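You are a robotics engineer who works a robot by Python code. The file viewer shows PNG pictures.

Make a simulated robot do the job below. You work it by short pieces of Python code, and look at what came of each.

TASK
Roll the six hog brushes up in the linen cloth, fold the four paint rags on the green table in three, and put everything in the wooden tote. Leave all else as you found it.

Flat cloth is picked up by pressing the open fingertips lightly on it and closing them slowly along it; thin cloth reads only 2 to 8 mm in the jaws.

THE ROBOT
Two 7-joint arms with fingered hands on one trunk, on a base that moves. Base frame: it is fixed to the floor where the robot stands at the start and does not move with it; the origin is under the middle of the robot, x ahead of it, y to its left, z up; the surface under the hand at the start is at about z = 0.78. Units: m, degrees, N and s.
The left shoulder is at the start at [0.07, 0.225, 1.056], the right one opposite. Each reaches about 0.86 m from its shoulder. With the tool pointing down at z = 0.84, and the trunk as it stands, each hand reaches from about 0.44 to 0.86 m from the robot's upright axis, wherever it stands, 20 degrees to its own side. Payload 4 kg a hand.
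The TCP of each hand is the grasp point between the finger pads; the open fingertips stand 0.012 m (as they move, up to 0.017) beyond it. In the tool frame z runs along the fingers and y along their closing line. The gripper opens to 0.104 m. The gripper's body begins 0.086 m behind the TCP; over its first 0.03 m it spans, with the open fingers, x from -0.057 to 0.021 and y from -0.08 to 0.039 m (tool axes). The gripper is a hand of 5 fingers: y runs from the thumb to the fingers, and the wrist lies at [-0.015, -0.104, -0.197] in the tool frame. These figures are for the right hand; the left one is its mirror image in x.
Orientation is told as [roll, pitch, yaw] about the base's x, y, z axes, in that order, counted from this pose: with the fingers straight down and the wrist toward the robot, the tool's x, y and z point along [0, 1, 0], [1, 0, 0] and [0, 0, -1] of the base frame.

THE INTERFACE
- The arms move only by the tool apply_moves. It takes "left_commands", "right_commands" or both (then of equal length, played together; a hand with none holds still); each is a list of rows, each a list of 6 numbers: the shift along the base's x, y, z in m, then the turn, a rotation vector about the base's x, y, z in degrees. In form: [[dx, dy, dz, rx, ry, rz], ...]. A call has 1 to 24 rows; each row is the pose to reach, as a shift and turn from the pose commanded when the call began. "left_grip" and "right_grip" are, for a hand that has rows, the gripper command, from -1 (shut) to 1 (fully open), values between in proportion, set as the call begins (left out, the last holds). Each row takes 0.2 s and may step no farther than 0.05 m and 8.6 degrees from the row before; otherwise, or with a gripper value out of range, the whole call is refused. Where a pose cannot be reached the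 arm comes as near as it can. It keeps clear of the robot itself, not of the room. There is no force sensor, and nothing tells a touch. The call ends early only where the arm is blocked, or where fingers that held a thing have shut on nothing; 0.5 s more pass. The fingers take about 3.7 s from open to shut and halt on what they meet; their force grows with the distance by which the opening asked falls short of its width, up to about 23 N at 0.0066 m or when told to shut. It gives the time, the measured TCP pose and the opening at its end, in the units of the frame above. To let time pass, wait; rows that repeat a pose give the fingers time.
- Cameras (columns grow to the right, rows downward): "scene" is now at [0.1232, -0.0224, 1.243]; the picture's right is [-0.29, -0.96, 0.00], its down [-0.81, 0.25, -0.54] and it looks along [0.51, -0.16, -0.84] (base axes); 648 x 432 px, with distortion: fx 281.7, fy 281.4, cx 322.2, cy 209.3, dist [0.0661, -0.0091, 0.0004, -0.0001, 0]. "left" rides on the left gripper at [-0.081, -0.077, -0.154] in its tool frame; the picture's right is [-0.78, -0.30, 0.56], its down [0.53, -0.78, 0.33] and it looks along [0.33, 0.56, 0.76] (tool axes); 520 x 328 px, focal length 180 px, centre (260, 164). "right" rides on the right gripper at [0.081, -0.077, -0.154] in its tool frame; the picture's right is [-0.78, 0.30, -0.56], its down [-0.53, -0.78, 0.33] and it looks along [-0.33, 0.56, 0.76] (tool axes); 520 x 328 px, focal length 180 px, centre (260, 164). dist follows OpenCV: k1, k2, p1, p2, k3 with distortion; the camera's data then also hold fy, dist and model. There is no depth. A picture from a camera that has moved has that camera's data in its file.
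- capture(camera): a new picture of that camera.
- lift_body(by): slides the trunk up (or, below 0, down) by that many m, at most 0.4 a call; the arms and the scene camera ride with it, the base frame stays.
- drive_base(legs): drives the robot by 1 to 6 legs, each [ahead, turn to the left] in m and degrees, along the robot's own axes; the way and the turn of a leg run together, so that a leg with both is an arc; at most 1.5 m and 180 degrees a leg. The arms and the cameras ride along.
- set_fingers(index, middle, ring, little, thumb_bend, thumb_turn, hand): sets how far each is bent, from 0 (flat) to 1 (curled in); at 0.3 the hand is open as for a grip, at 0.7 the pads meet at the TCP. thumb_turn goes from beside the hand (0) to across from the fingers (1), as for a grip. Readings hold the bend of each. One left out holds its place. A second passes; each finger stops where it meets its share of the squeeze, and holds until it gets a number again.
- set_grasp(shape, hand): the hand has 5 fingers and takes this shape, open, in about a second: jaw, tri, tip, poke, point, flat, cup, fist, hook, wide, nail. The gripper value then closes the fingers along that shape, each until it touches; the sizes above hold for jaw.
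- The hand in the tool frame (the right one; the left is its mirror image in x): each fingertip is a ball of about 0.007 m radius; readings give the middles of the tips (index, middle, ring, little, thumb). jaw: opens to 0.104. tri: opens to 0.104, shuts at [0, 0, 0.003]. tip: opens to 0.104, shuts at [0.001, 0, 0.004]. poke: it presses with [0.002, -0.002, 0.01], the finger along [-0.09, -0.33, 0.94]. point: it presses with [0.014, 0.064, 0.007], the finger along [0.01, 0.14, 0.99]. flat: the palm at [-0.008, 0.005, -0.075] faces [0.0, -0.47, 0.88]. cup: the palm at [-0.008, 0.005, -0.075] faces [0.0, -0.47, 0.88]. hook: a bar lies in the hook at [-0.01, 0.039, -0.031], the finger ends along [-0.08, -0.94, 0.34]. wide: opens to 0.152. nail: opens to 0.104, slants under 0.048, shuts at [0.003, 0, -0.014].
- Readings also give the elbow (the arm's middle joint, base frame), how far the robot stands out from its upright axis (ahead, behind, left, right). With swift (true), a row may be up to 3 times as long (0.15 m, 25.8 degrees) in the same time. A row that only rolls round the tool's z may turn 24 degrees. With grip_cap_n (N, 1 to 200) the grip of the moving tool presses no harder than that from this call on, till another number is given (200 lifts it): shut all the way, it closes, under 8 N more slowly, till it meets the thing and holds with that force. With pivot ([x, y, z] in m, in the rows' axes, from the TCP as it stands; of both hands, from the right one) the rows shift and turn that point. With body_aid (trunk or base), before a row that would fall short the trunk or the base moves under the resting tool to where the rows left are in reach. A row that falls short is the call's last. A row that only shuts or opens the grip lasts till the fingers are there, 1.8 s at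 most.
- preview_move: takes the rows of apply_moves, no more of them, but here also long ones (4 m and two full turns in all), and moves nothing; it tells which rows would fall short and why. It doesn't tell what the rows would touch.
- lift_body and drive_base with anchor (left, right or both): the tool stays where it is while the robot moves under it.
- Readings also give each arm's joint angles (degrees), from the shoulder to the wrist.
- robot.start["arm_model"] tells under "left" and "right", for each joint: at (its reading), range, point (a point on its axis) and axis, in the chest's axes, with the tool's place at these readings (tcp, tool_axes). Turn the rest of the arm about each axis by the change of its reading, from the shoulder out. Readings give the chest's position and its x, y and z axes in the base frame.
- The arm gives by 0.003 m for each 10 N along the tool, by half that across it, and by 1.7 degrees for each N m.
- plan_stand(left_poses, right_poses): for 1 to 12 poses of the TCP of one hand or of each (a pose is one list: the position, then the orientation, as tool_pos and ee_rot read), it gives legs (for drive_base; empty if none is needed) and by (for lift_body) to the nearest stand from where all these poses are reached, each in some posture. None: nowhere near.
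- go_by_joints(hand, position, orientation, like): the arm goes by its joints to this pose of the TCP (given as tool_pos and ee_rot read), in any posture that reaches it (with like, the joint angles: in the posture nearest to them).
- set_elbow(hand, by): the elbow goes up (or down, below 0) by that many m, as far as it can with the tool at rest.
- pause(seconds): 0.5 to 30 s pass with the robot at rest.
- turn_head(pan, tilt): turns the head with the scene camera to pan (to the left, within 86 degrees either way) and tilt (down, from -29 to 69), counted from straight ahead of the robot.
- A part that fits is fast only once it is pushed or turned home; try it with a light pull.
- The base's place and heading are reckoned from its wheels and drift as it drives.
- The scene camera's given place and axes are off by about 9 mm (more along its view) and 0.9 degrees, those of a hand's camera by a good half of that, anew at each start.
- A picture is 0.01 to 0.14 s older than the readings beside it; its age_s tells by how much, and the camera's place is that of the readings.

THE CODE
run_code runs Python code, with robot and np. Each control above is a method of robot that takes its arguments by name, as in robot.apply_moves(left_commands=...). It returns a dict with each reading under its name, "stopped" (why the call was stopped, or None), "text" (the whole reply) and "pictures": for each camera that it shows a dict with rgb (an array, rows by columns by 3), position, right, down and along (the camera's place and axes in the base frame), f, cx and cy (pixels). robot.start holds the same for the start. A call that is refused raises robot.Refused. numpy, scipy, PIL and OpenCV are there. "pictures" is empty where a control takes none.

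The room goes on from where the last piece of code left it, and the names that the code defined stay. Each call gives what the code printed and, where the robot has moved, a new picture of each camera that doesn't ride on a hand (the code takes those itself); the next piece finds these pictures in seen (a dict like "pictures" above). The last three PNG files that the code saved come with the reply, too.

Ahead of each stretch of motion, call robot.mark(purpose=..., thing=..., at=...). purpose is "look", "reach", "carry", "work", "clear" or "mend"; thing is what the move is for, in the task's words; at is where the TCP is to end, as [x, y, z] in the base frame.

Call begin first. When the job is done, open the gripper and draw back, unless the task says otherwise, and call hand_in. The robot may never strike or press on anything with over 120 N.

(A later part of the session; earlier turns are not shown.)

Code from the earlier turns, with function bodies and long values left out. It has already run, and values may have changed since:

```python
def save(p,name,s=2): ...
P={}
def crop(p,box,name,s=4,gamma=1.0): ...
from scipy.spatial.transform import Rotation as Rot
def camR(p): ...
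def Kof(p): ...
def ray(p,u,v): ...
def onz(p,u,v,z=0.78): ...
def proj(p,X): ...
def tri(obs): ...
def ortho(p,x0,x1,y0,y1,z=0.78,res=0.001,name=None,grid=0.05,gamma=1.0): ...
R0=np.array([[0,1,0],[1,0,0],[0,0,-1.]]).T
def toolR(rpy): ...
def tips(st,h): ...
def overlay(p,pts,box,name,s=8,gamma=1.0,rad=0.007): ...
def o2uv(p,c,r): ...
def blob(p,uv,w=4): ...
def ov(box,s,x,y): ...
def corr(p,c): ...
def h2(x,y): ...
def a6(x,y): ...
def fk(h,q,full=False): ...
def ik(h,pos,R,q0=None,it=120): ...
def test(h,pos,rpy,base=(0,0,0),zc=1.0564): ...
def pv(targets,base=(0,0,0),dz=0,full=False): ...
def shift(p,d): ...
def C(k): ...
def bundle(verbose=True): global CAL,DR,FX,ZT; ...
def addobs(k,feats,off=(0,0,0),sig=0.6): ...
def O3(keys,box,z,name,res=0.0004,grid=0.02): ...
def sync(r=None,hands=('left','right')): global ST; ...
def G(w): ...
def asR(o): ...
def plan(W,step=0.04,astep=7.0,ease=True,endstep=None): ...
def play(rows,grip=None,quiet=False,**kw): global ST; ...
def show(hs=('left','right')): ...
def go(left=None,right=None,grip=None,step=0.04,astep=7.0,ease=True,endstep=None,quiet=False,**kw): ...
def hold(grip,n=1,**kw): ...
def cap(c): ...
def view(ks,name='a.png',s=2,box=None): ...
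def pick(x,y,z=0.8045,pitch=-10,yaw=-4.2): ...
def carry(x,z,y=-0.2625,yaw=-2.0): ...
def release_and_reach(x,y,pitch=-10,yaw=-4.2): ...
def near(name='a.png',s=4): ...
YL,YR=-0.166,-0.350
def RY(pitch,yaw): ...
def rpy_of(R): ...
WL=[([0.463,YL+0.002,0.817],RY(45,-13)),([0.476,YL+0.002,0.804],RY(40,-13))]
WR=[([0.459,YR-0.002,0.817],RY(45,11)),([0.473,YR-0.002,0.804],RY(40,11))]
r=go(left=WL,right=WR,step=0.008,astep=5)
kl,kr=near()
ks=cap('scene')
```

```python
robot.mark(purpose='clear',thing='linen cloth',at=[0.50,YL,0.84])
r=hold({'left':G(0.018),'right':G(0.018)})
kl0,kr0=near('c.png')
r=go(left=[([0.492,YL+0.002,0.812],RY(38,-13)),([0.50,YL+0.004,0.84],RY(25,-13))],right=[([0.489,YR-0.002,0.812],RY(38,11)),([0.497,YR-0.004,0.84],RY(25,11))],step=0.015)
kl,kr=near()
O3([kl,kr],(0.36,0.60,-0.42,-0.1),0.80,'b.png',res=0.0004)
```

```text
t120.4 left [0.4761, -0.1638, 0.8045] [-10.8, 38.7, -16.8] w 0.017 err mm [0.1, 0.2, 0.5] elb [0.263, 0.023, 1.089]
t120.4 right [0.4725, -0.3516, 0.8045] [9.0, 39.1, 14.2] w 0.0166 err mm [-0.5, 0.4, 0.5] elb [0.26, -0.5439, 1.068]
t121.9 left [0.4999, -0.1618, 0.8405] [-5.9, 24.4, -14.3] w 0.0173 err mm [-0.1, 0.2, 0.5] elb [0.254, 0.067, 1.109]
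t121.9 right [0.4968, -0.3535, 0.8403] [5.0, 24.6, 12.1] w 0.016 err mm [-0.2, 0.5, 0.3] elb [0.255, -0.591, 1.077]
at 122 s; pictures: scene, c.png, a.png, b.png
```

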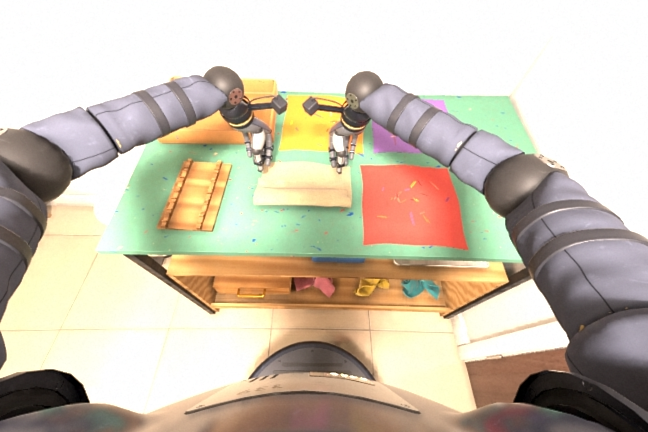

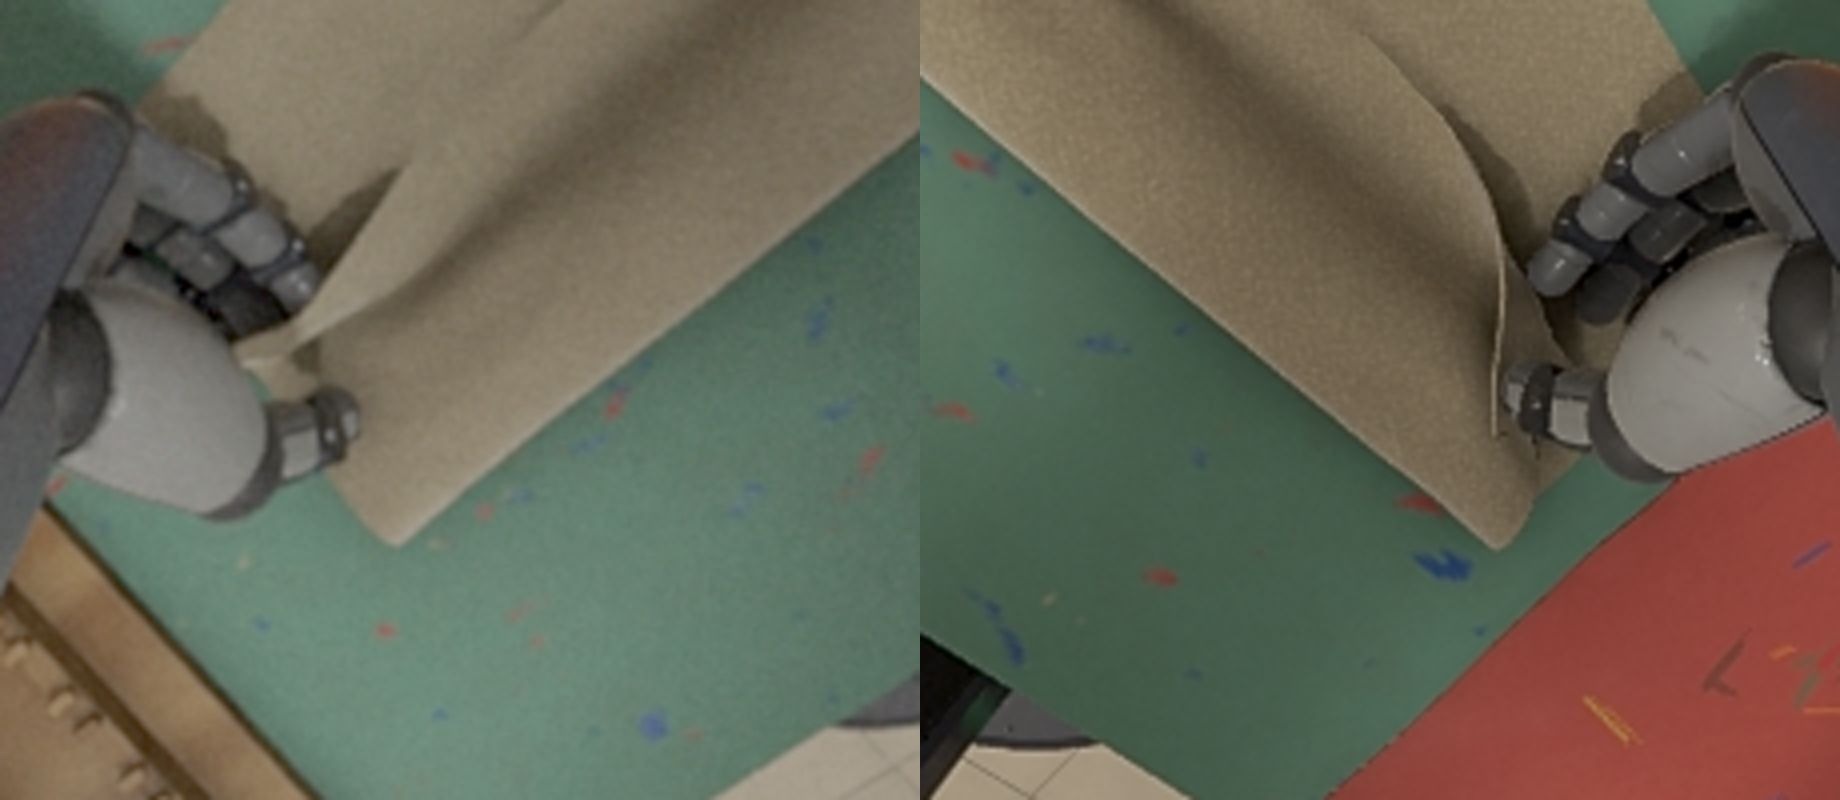

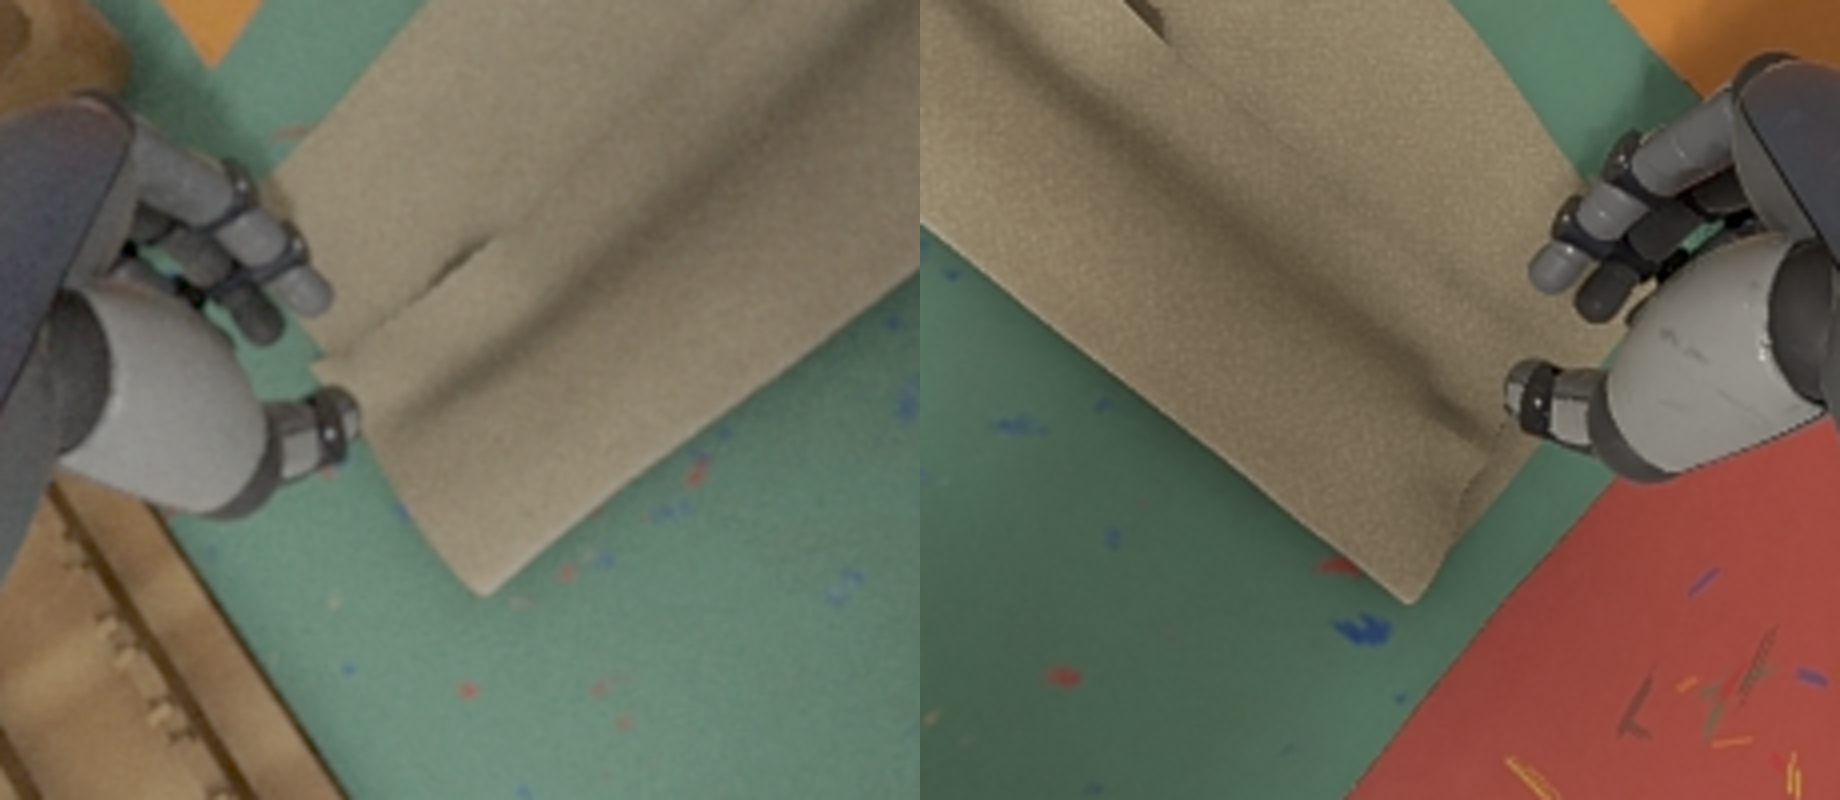

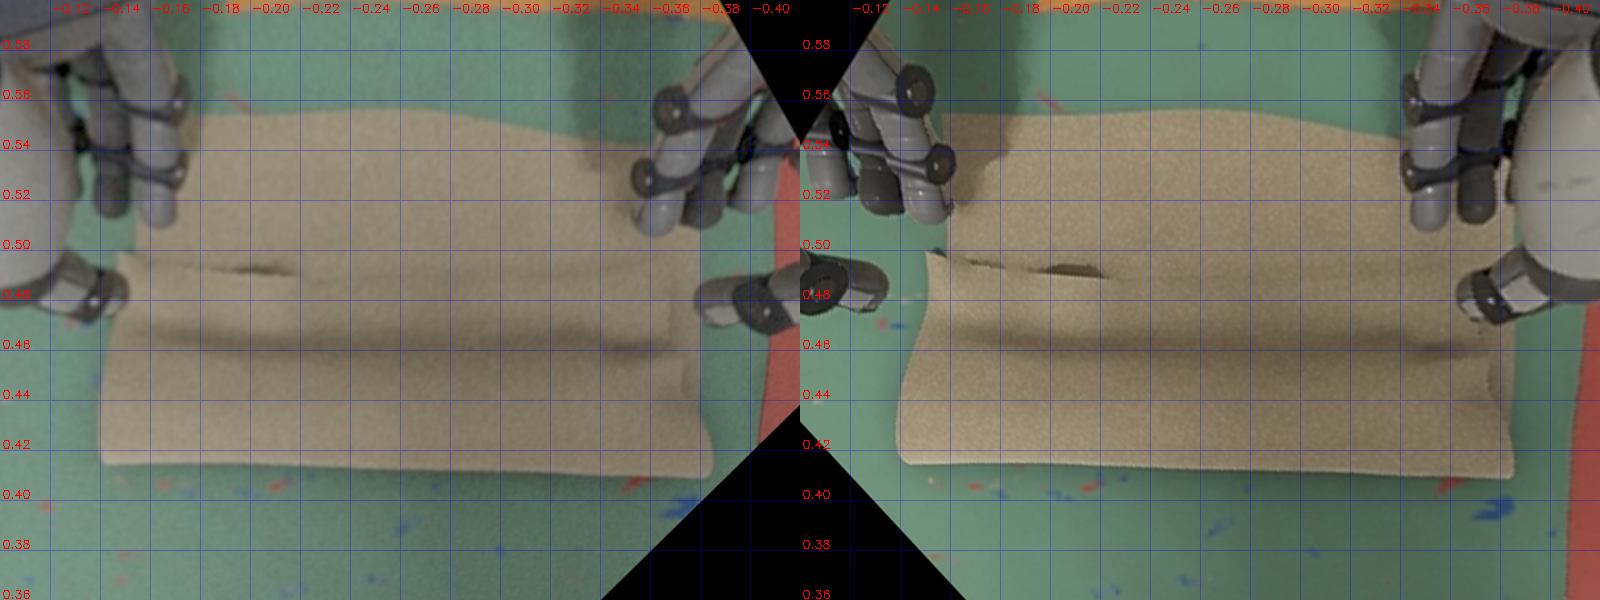

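```python
def RH(h,pitch,ax=0,tilt=9,yin=6):
    s=1 if h=='right' else -1
    return (Rot.from_euler('z',ax,degrees=True)*Rot.from_euler('y',pitch,degrees=True)*Rot.from_euler('x',s*tilt,degrees=True)*Rot.from_euler('z',s*yin,degrees=True)).as_matrix()@R0
def two(lst,yc,half,ax=0,tilt=9,yin=6):
    a=np.radians(ax); W={'left':[],'right':[]}
    for x,z,pt in lst:
        for h,s in (('left',1),('right',-1)):
            W[h].append(([x-s*half*np.sin(a),yc+s*half*np.cos(a),z],RH(h,pt,ax,tilt,yin)))
    return W
def pvW(W): return pv({h:[(p,rpy_of(asR(R))) for p,R in W[h]] for h in W}).split('\n')[0]
YC=-0.260
W=two([(0.45,0.842,5),(0.436,0.825,-3),(0.436,0.796,-3)],YC,0.075,-1.2)
print(pvW(W),pvW(two([(0.436,0.796,-3),(0.44,0.812,55)],YC,0.075,-1.2)))
robot.mark(purpose='reach',thing='linen cloth',at=[0.4376,-0.185,0.796])
r=go(**W,grip={'left':G(0.062),'right':G(0.062)},step=0.012,astep=4,endstep=0.005)
print(tips(r,'left').round(4),tips(r,'right').round(4))
kl,kr=near()
O3([kl,kr],(0.36,0.60,-0.42,-0.1),0.79,'b.png',res=0.0004)
```

```text
every row is in reach every row is in reach
t124.8 left [0.4379, -0.1847, 0.7957] [-8.5, -3.6, -7.2] w 0.0614 err mm [0.3, 0.3, -0.3] elb [0.1811, 0.137, 1.056]
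t124.8 right [0.4344, -0.3344, 0.7965] [8.6, -4.0, 4.9] w 0.0645 err mm [-0.0, 0.6, 0.5] elb [0.181, -0.664, 1.01]
[[ 0.475  -0.1959  0.7957]
 [ 0.478  -0.1787  0.7929]
 [ 0.479  -0.1624  0.7943]
 [ 0.4837 -0.1467  0.8041]
 [ 0.3989 -0.1803  0.7896]] [[ 0.4713 -0.3243  0.7962]
 [ 0.4733 -0.3415  0.7933]
 [ 0.4751 -0.3575  0.7954]
 [ 0.4767 -0.3745  0.8046]
 [ 0.3958 -0.3367  0.7906]]
at 125 s; pictures: scene, a.png, b.png
```

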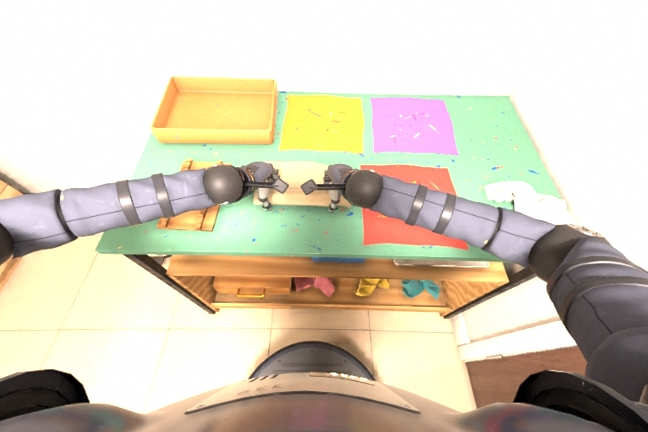

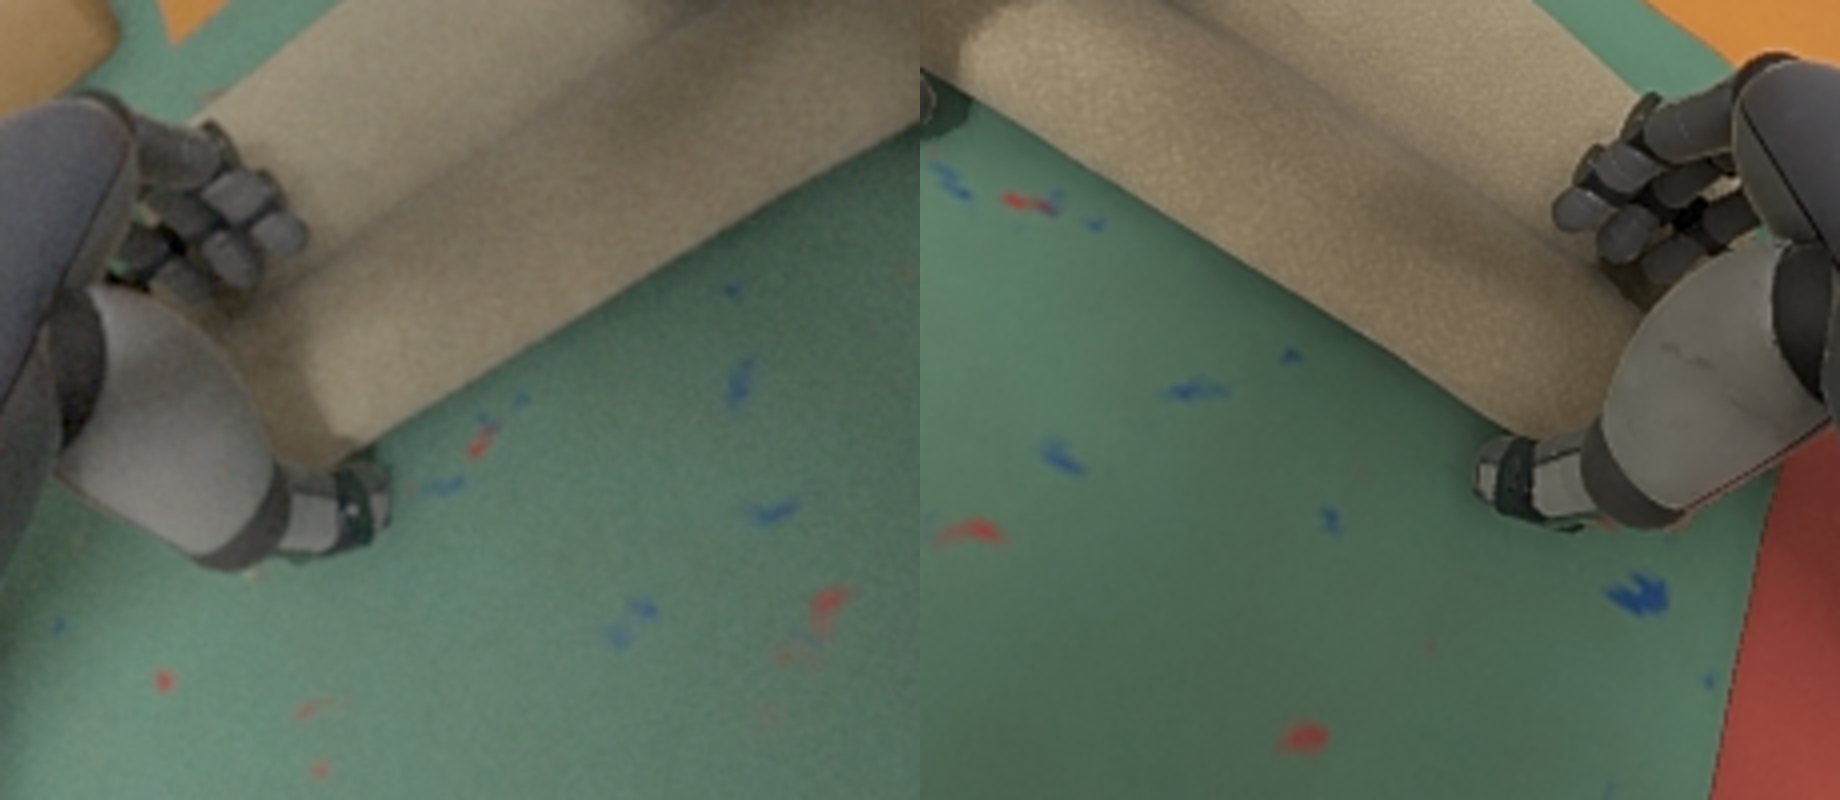

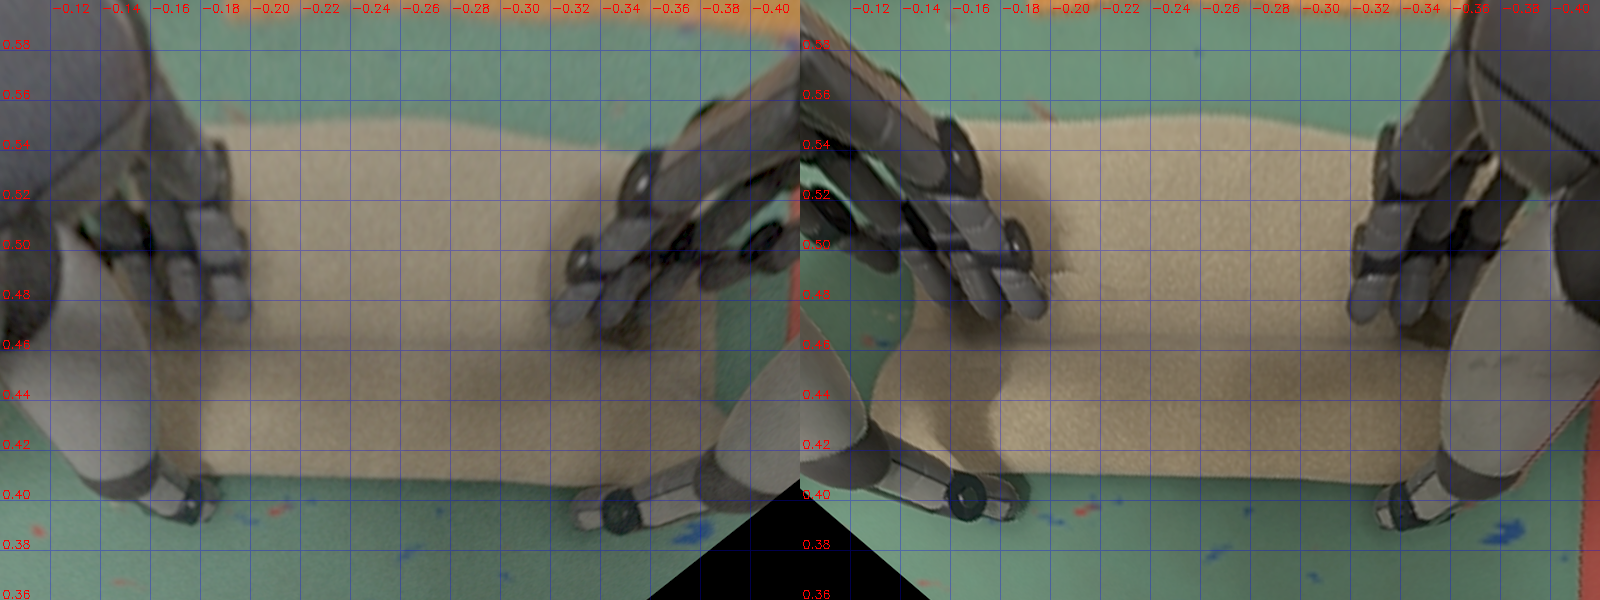

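```python
robot.mark(purpose='work',thing='linen cloth',at=[0.4376,-0.185,0.796])
r=hold({'left':G(0.016),'right':G(0.016)},grip_cap_n=8)
print(tips(r,'left').round(4),tips(r,'right').round(4))
kl,kr=near()
O3([kl,kr],(0.36,0.60,-0.42,-0.1),0.80,'b.png',res=0.0004)
```

```text
t126.6 left [0.438, -0.1852, 0.7983] [-8.6, -4.0, -7.2] w 0.0165 err mm [0.4, -0.2, 2.3] elb [0.181, 0.138, 1.056]
t126.6 right [0.435, -0.3346, 0.7998] [8.6, -4.3, 4.8] w 0.0181 err mm [0.6, 0.4, 3.8] elb [0.181, -0.665, 1.011]
[[ 0.4502 -0.1932  0.7977]
 [ 0.4529 -0.1761  0.7947]
 [ 0.45   -0.1589  0.7936]
 [ 0.4536 -0.1426  0.8046]
 [ 0.4245 -0.1855  0.7952]] [[ 0.4461 -0.3278  0.7992]
 [ 0.448  -0.3437  0.7957]
 [ 0.4475 -0.361   0.7954]
 [ 0.4491 -0.3782  0.8056]
 [ 0.4188 -0.3347  0.7971]]
at 127 s; pictures: scene, a.png, b.png
```

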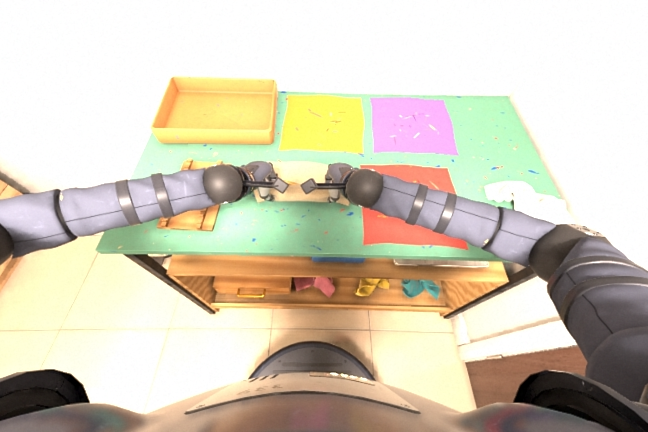

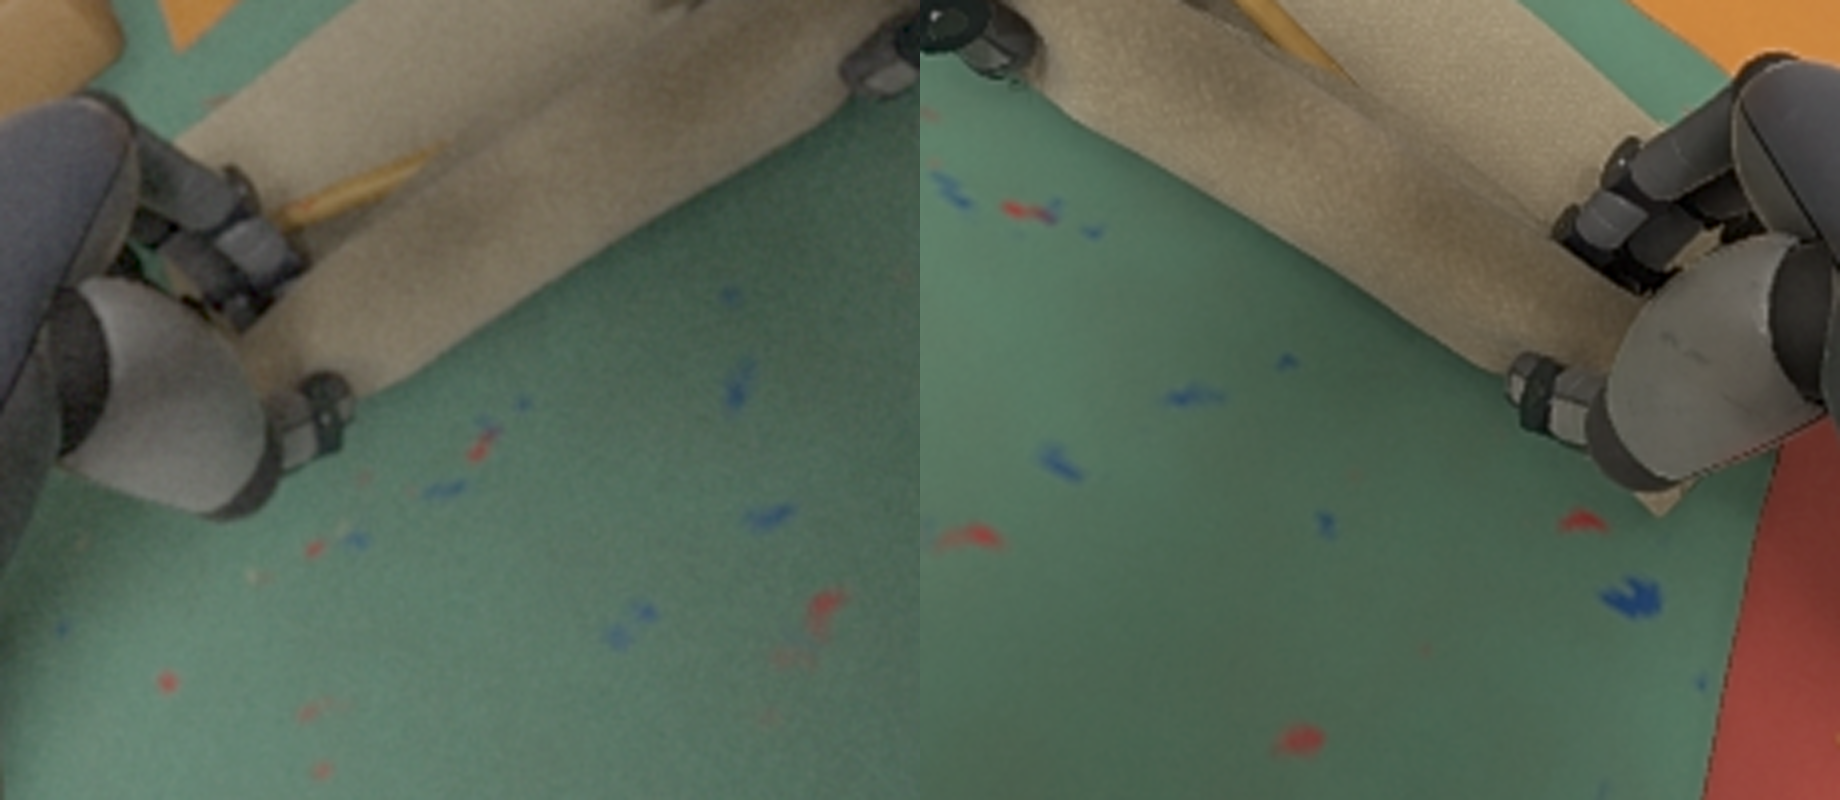

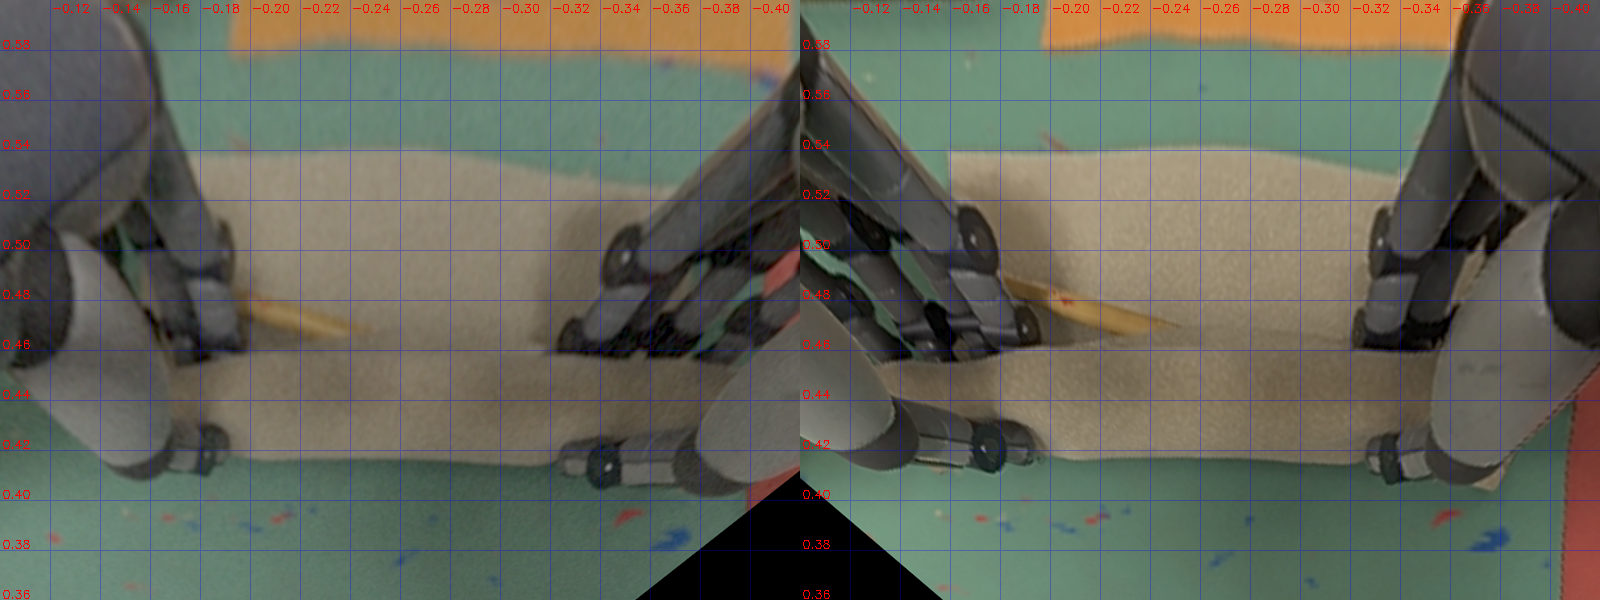

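```python
ks=cap('scene')
overlay(P[ks],[],(235,145,375,225),'a.png',10,2.5);
overlay(P[kl],[],(200,30,520,260),'b.png',5,0.55);
overlay(P[kr],[],(0,30,320,260),'c.png',5,0.6);
```

```text
at 131 s; pictures: a.png, b.png, c.png
```

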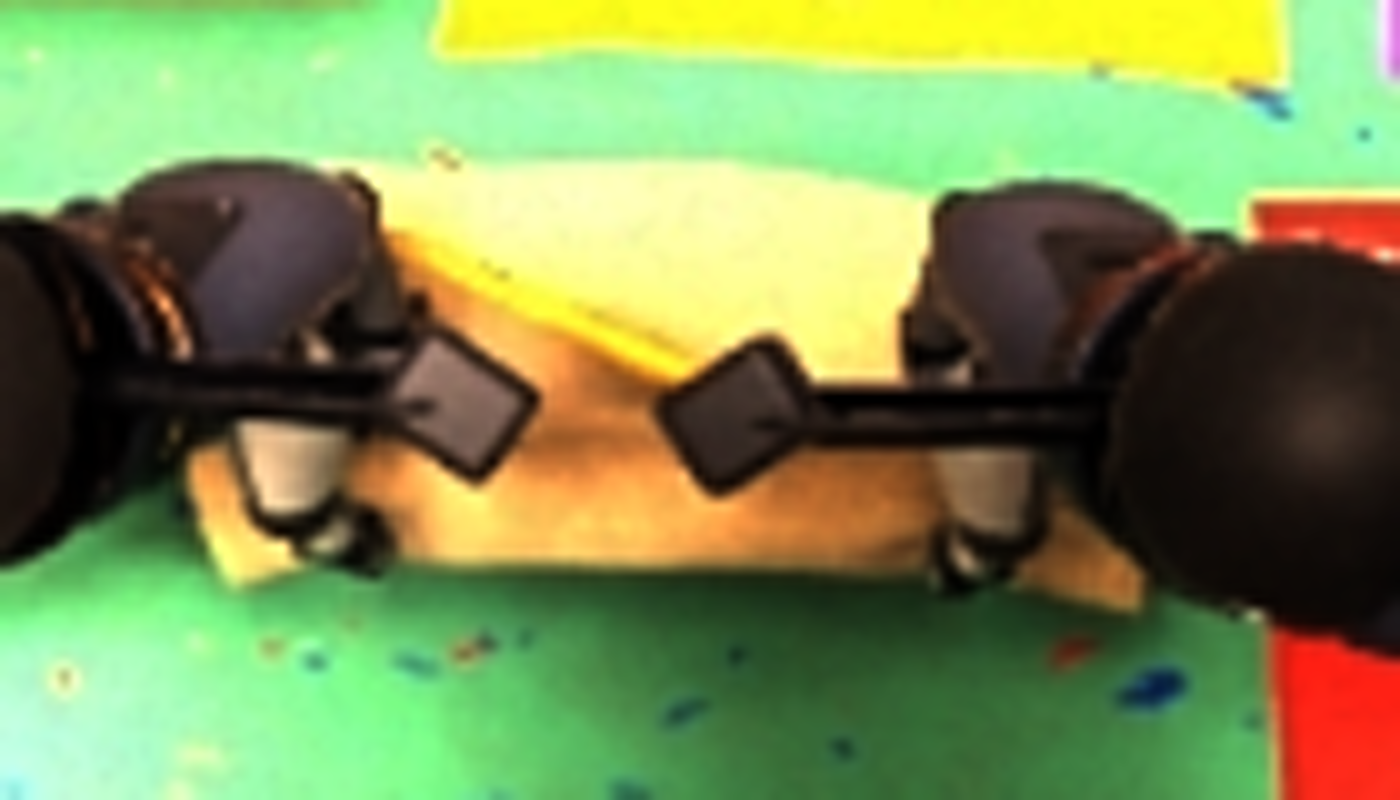

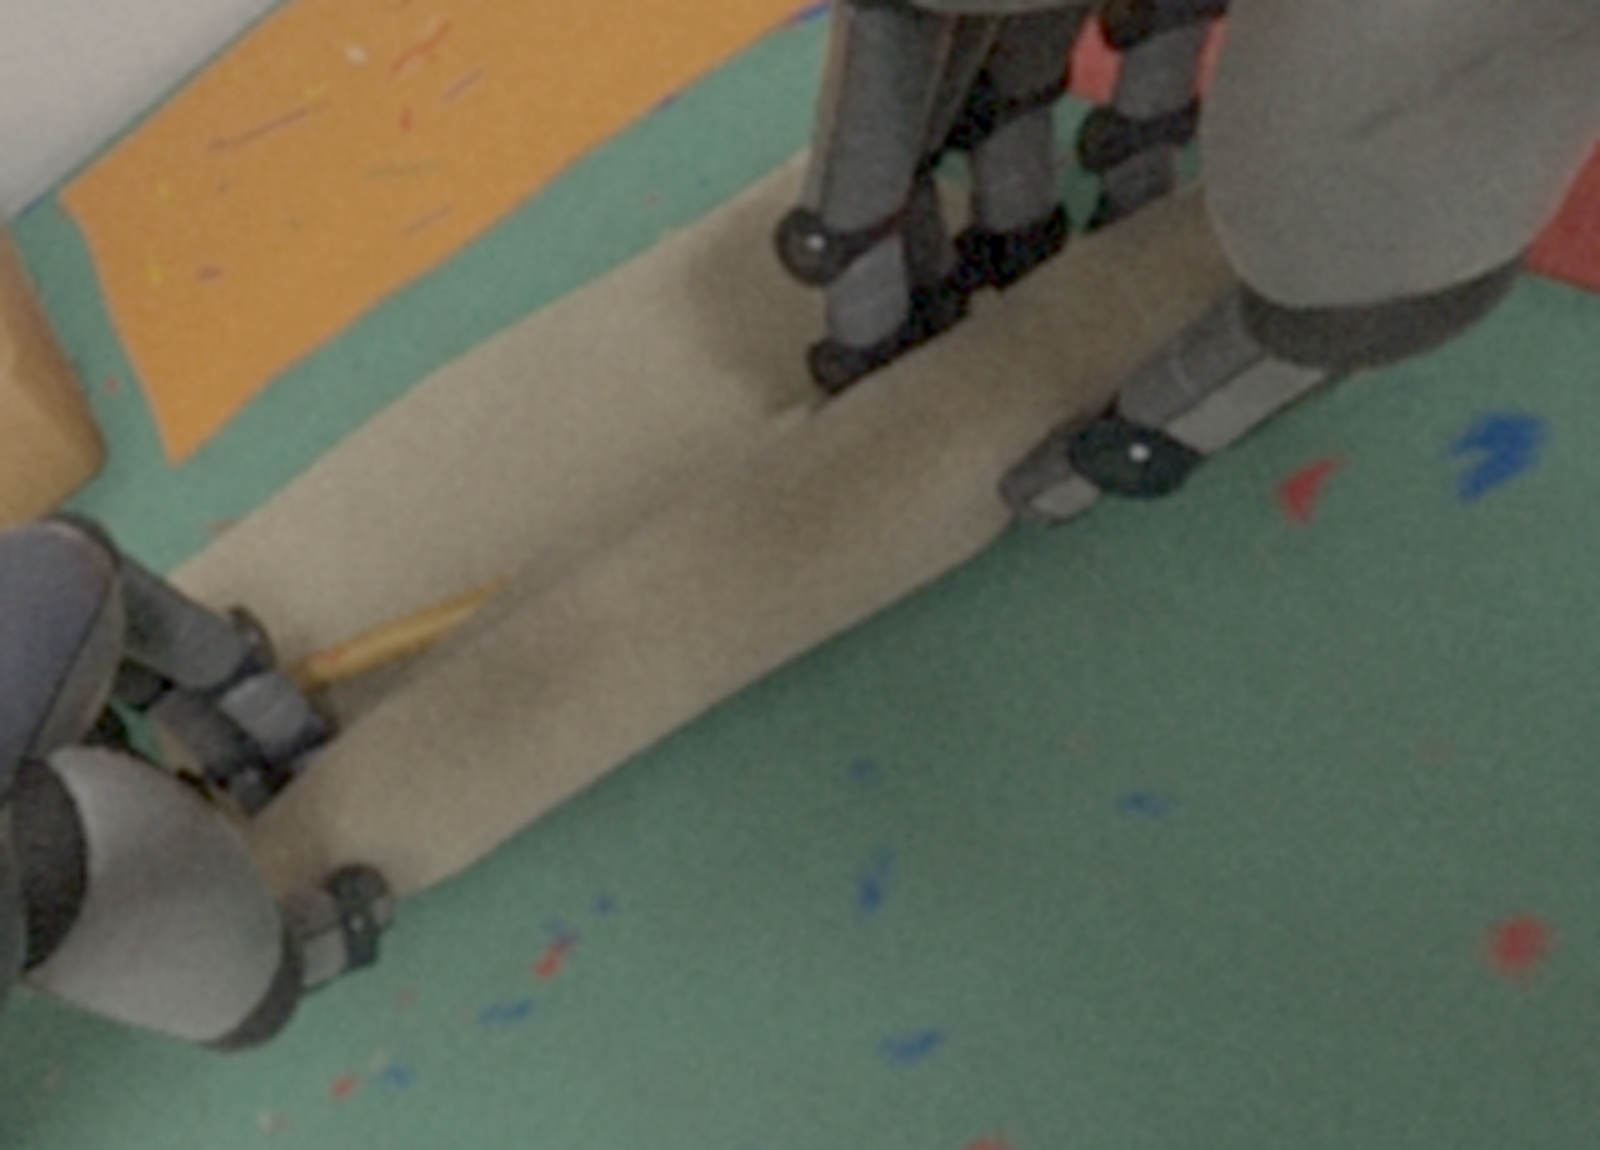

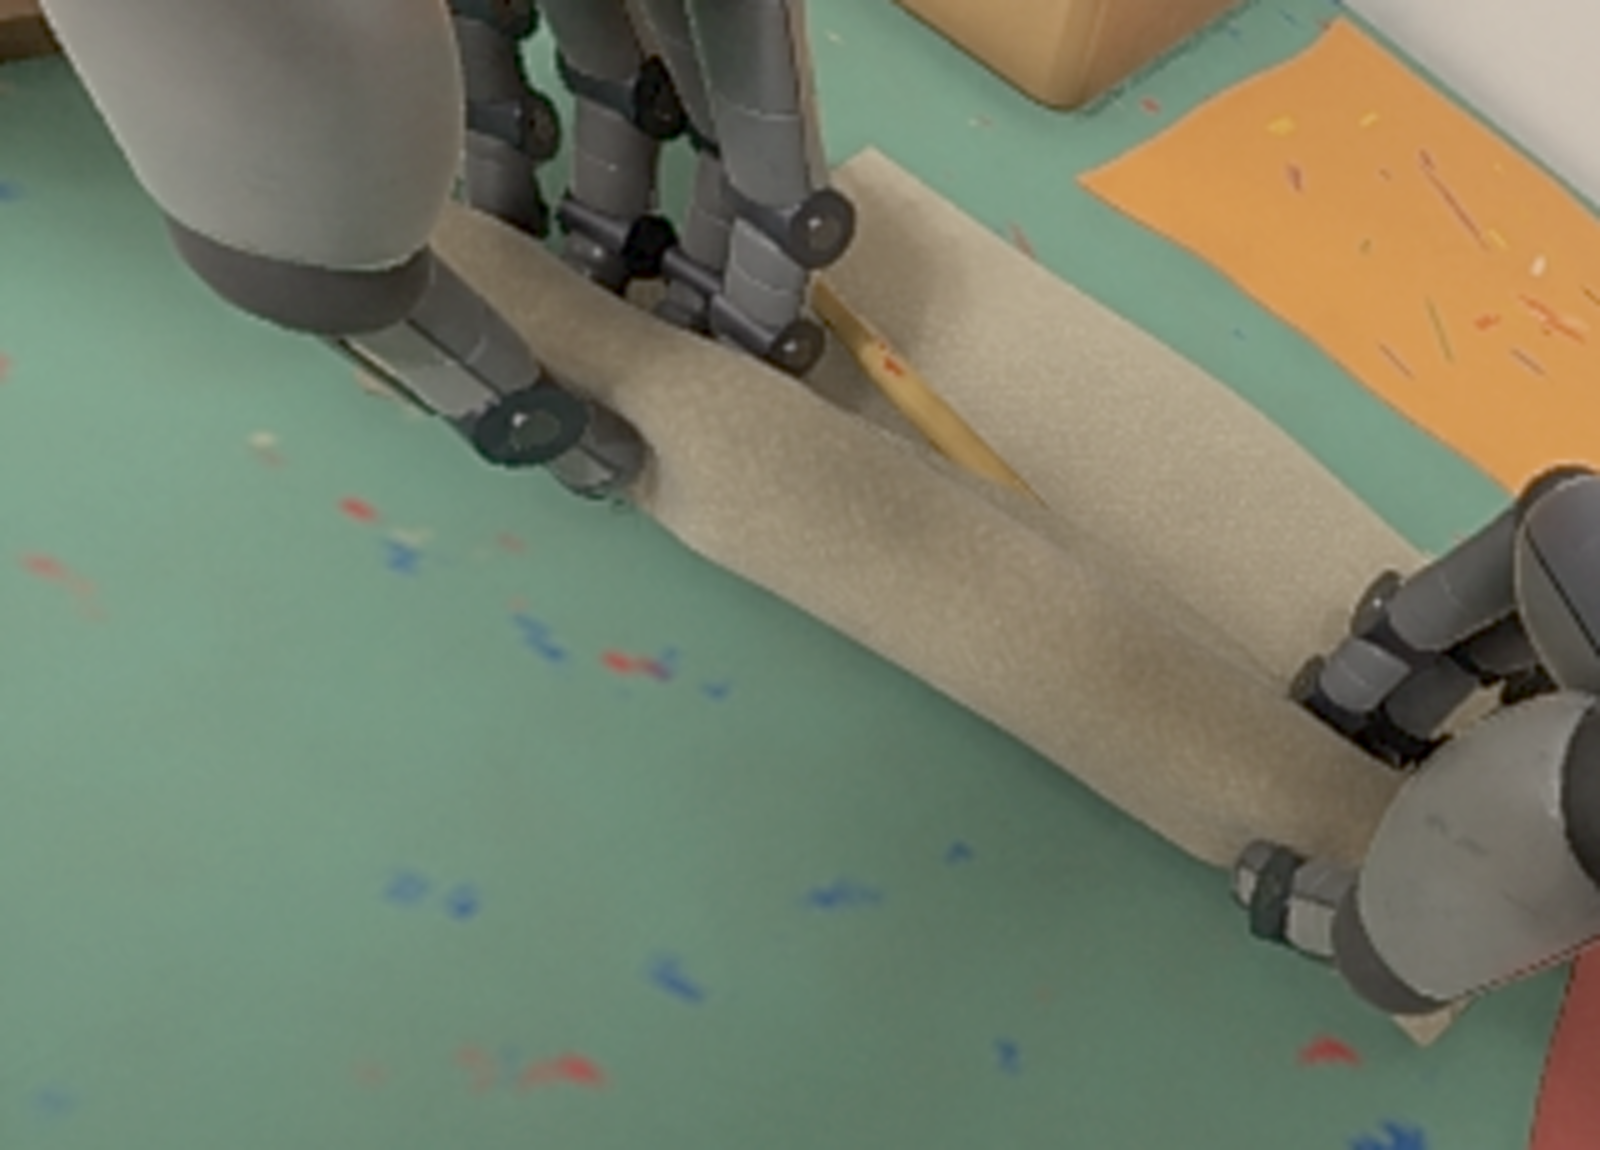

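```python
kl,kr=cap('left'),cap('right')
overlay(P[kl],[],(200,30,520,260),'b.png',4,0.55);
overlay(P[kr],[],(0,30,320,260),'c.png',4,0.6);
O3([kl,kr],(0.36,0.60,-0.42,-0.1),0.788,'a.png',res=0.0004)
r=robot.capture(camera='scene'); print({k:r[k] for k in r if 'pos' in k or 'width' in k or 'time' in k})
```

```text
{}
at 136 s; pictures: b.png, c.png, a.png
```

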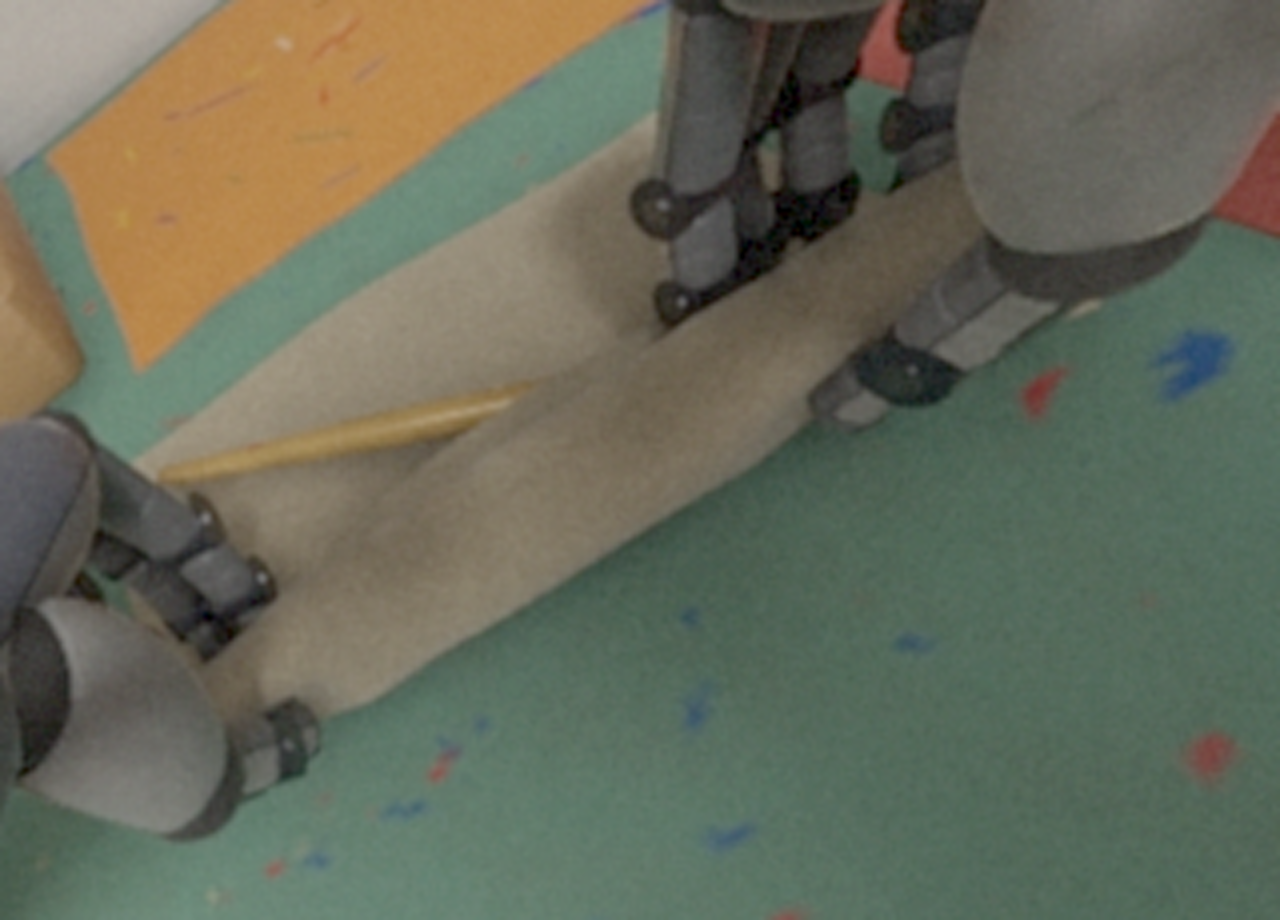

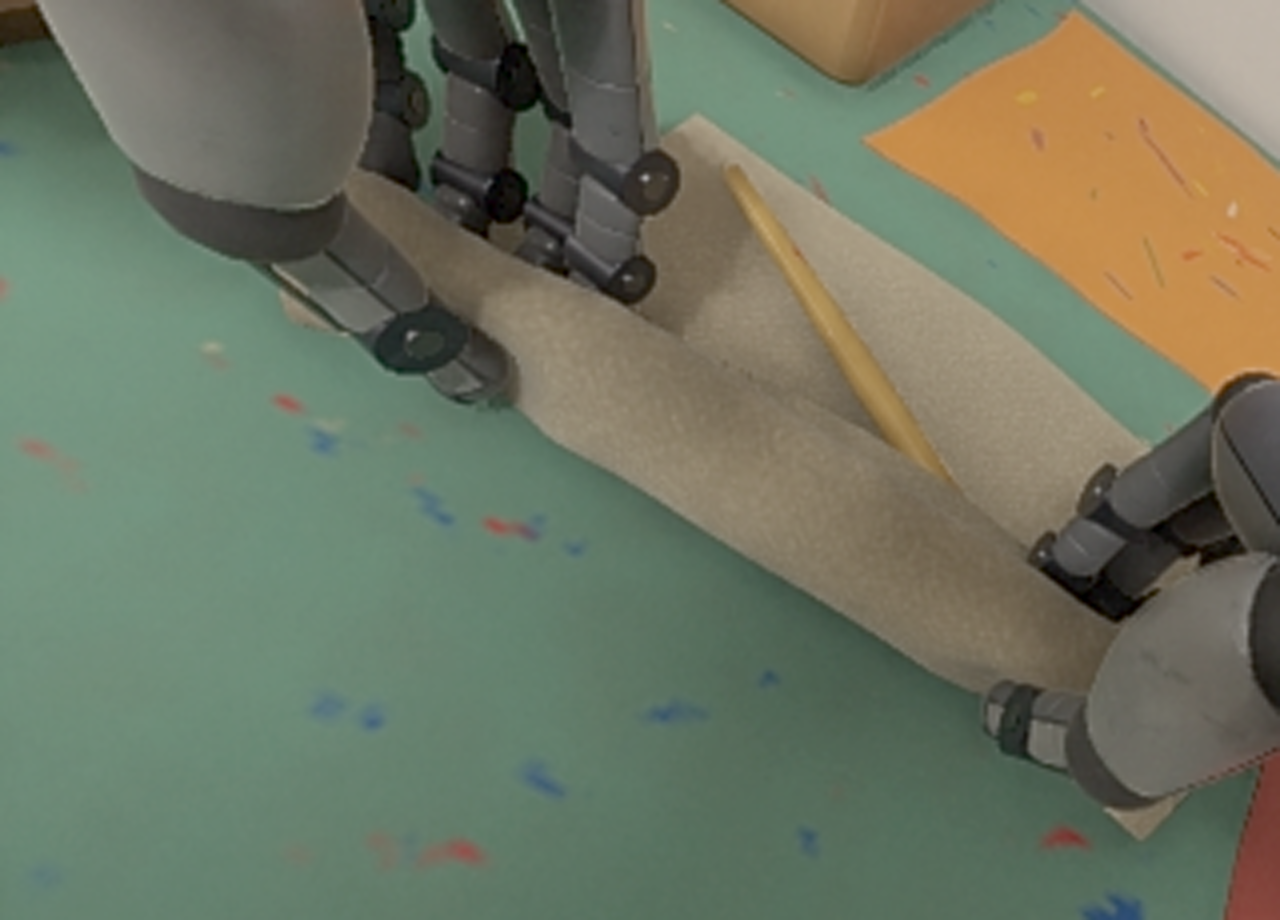

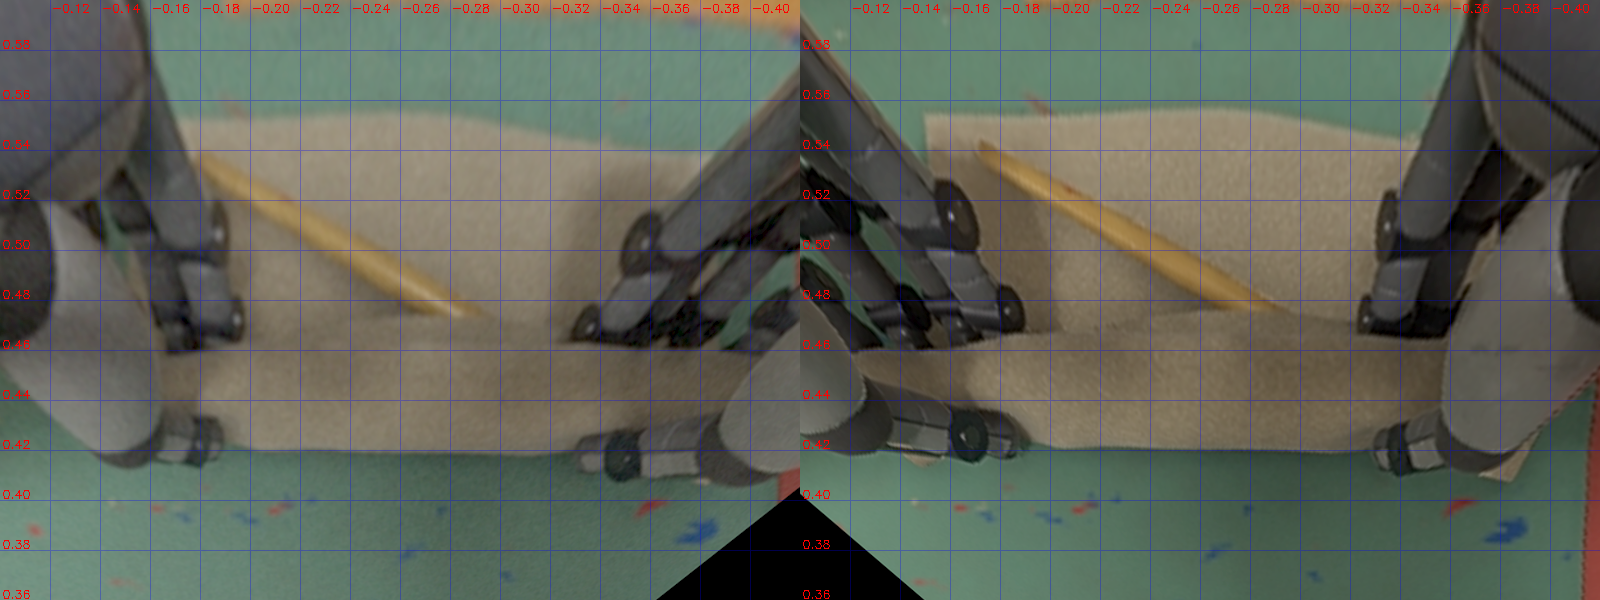

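```python
robot.mark(purpose='mend',thing='hog brush',at=[0.53,-0.2,0.81])
r=hold({'left':G(0.045),'right':G(0.045)})
r=go(left=[([0.44,-0.185,0.83],RH('left',2,-1.2)),([0.50,-0.195,0.845],RH('left',22,-1.2))],right=[([0.435,-0.337,0.83],RH('right',-3,-1.2)),([0.47,-0.365,0.85],RH('right',0,-1.2))],step=0.02,astep=6,grip_cap_n=200)
kl,kr=cap('left'),cap('right')
view([kl,kr],'b.png',1.8)
O3([kl,kr],(0.36,0.60,-0.42,-0.1),0.788,'a.png',res=0.0004)
```

```text
t137.5 left [0.4377, -0.1849, 0.7961] [-8.6, -3.8, -7.1] w 0.043 err mm [0.1, 0.1, 0.1] elb [0.181, 0.1371, 1.056]
t137.5 right [0.4342, -0.335, 0.7965] [8.6, -4.1, 4.8] w 0.0448 err mm [-0.2, -0.0, 0.5] elb [0.18, -0.665, 1.01]
t139.5 left [0.4998, -0.1953, 0.8451] [-11.2, 21.1, -7.6] w 0.043 err mm [-0.2, -0.3, 0.1] elb [0.252, 0.069, 1.104]
t139.5 right [0.47, -0.3651, 0.85] [8.9, -1.0, 4.8] w 0.0435 err mm [0.0, -0.1, 0.0] elb [0.199, -0.681, 1.048]
at 139 s; pictures: scene, b.png, a.png
```

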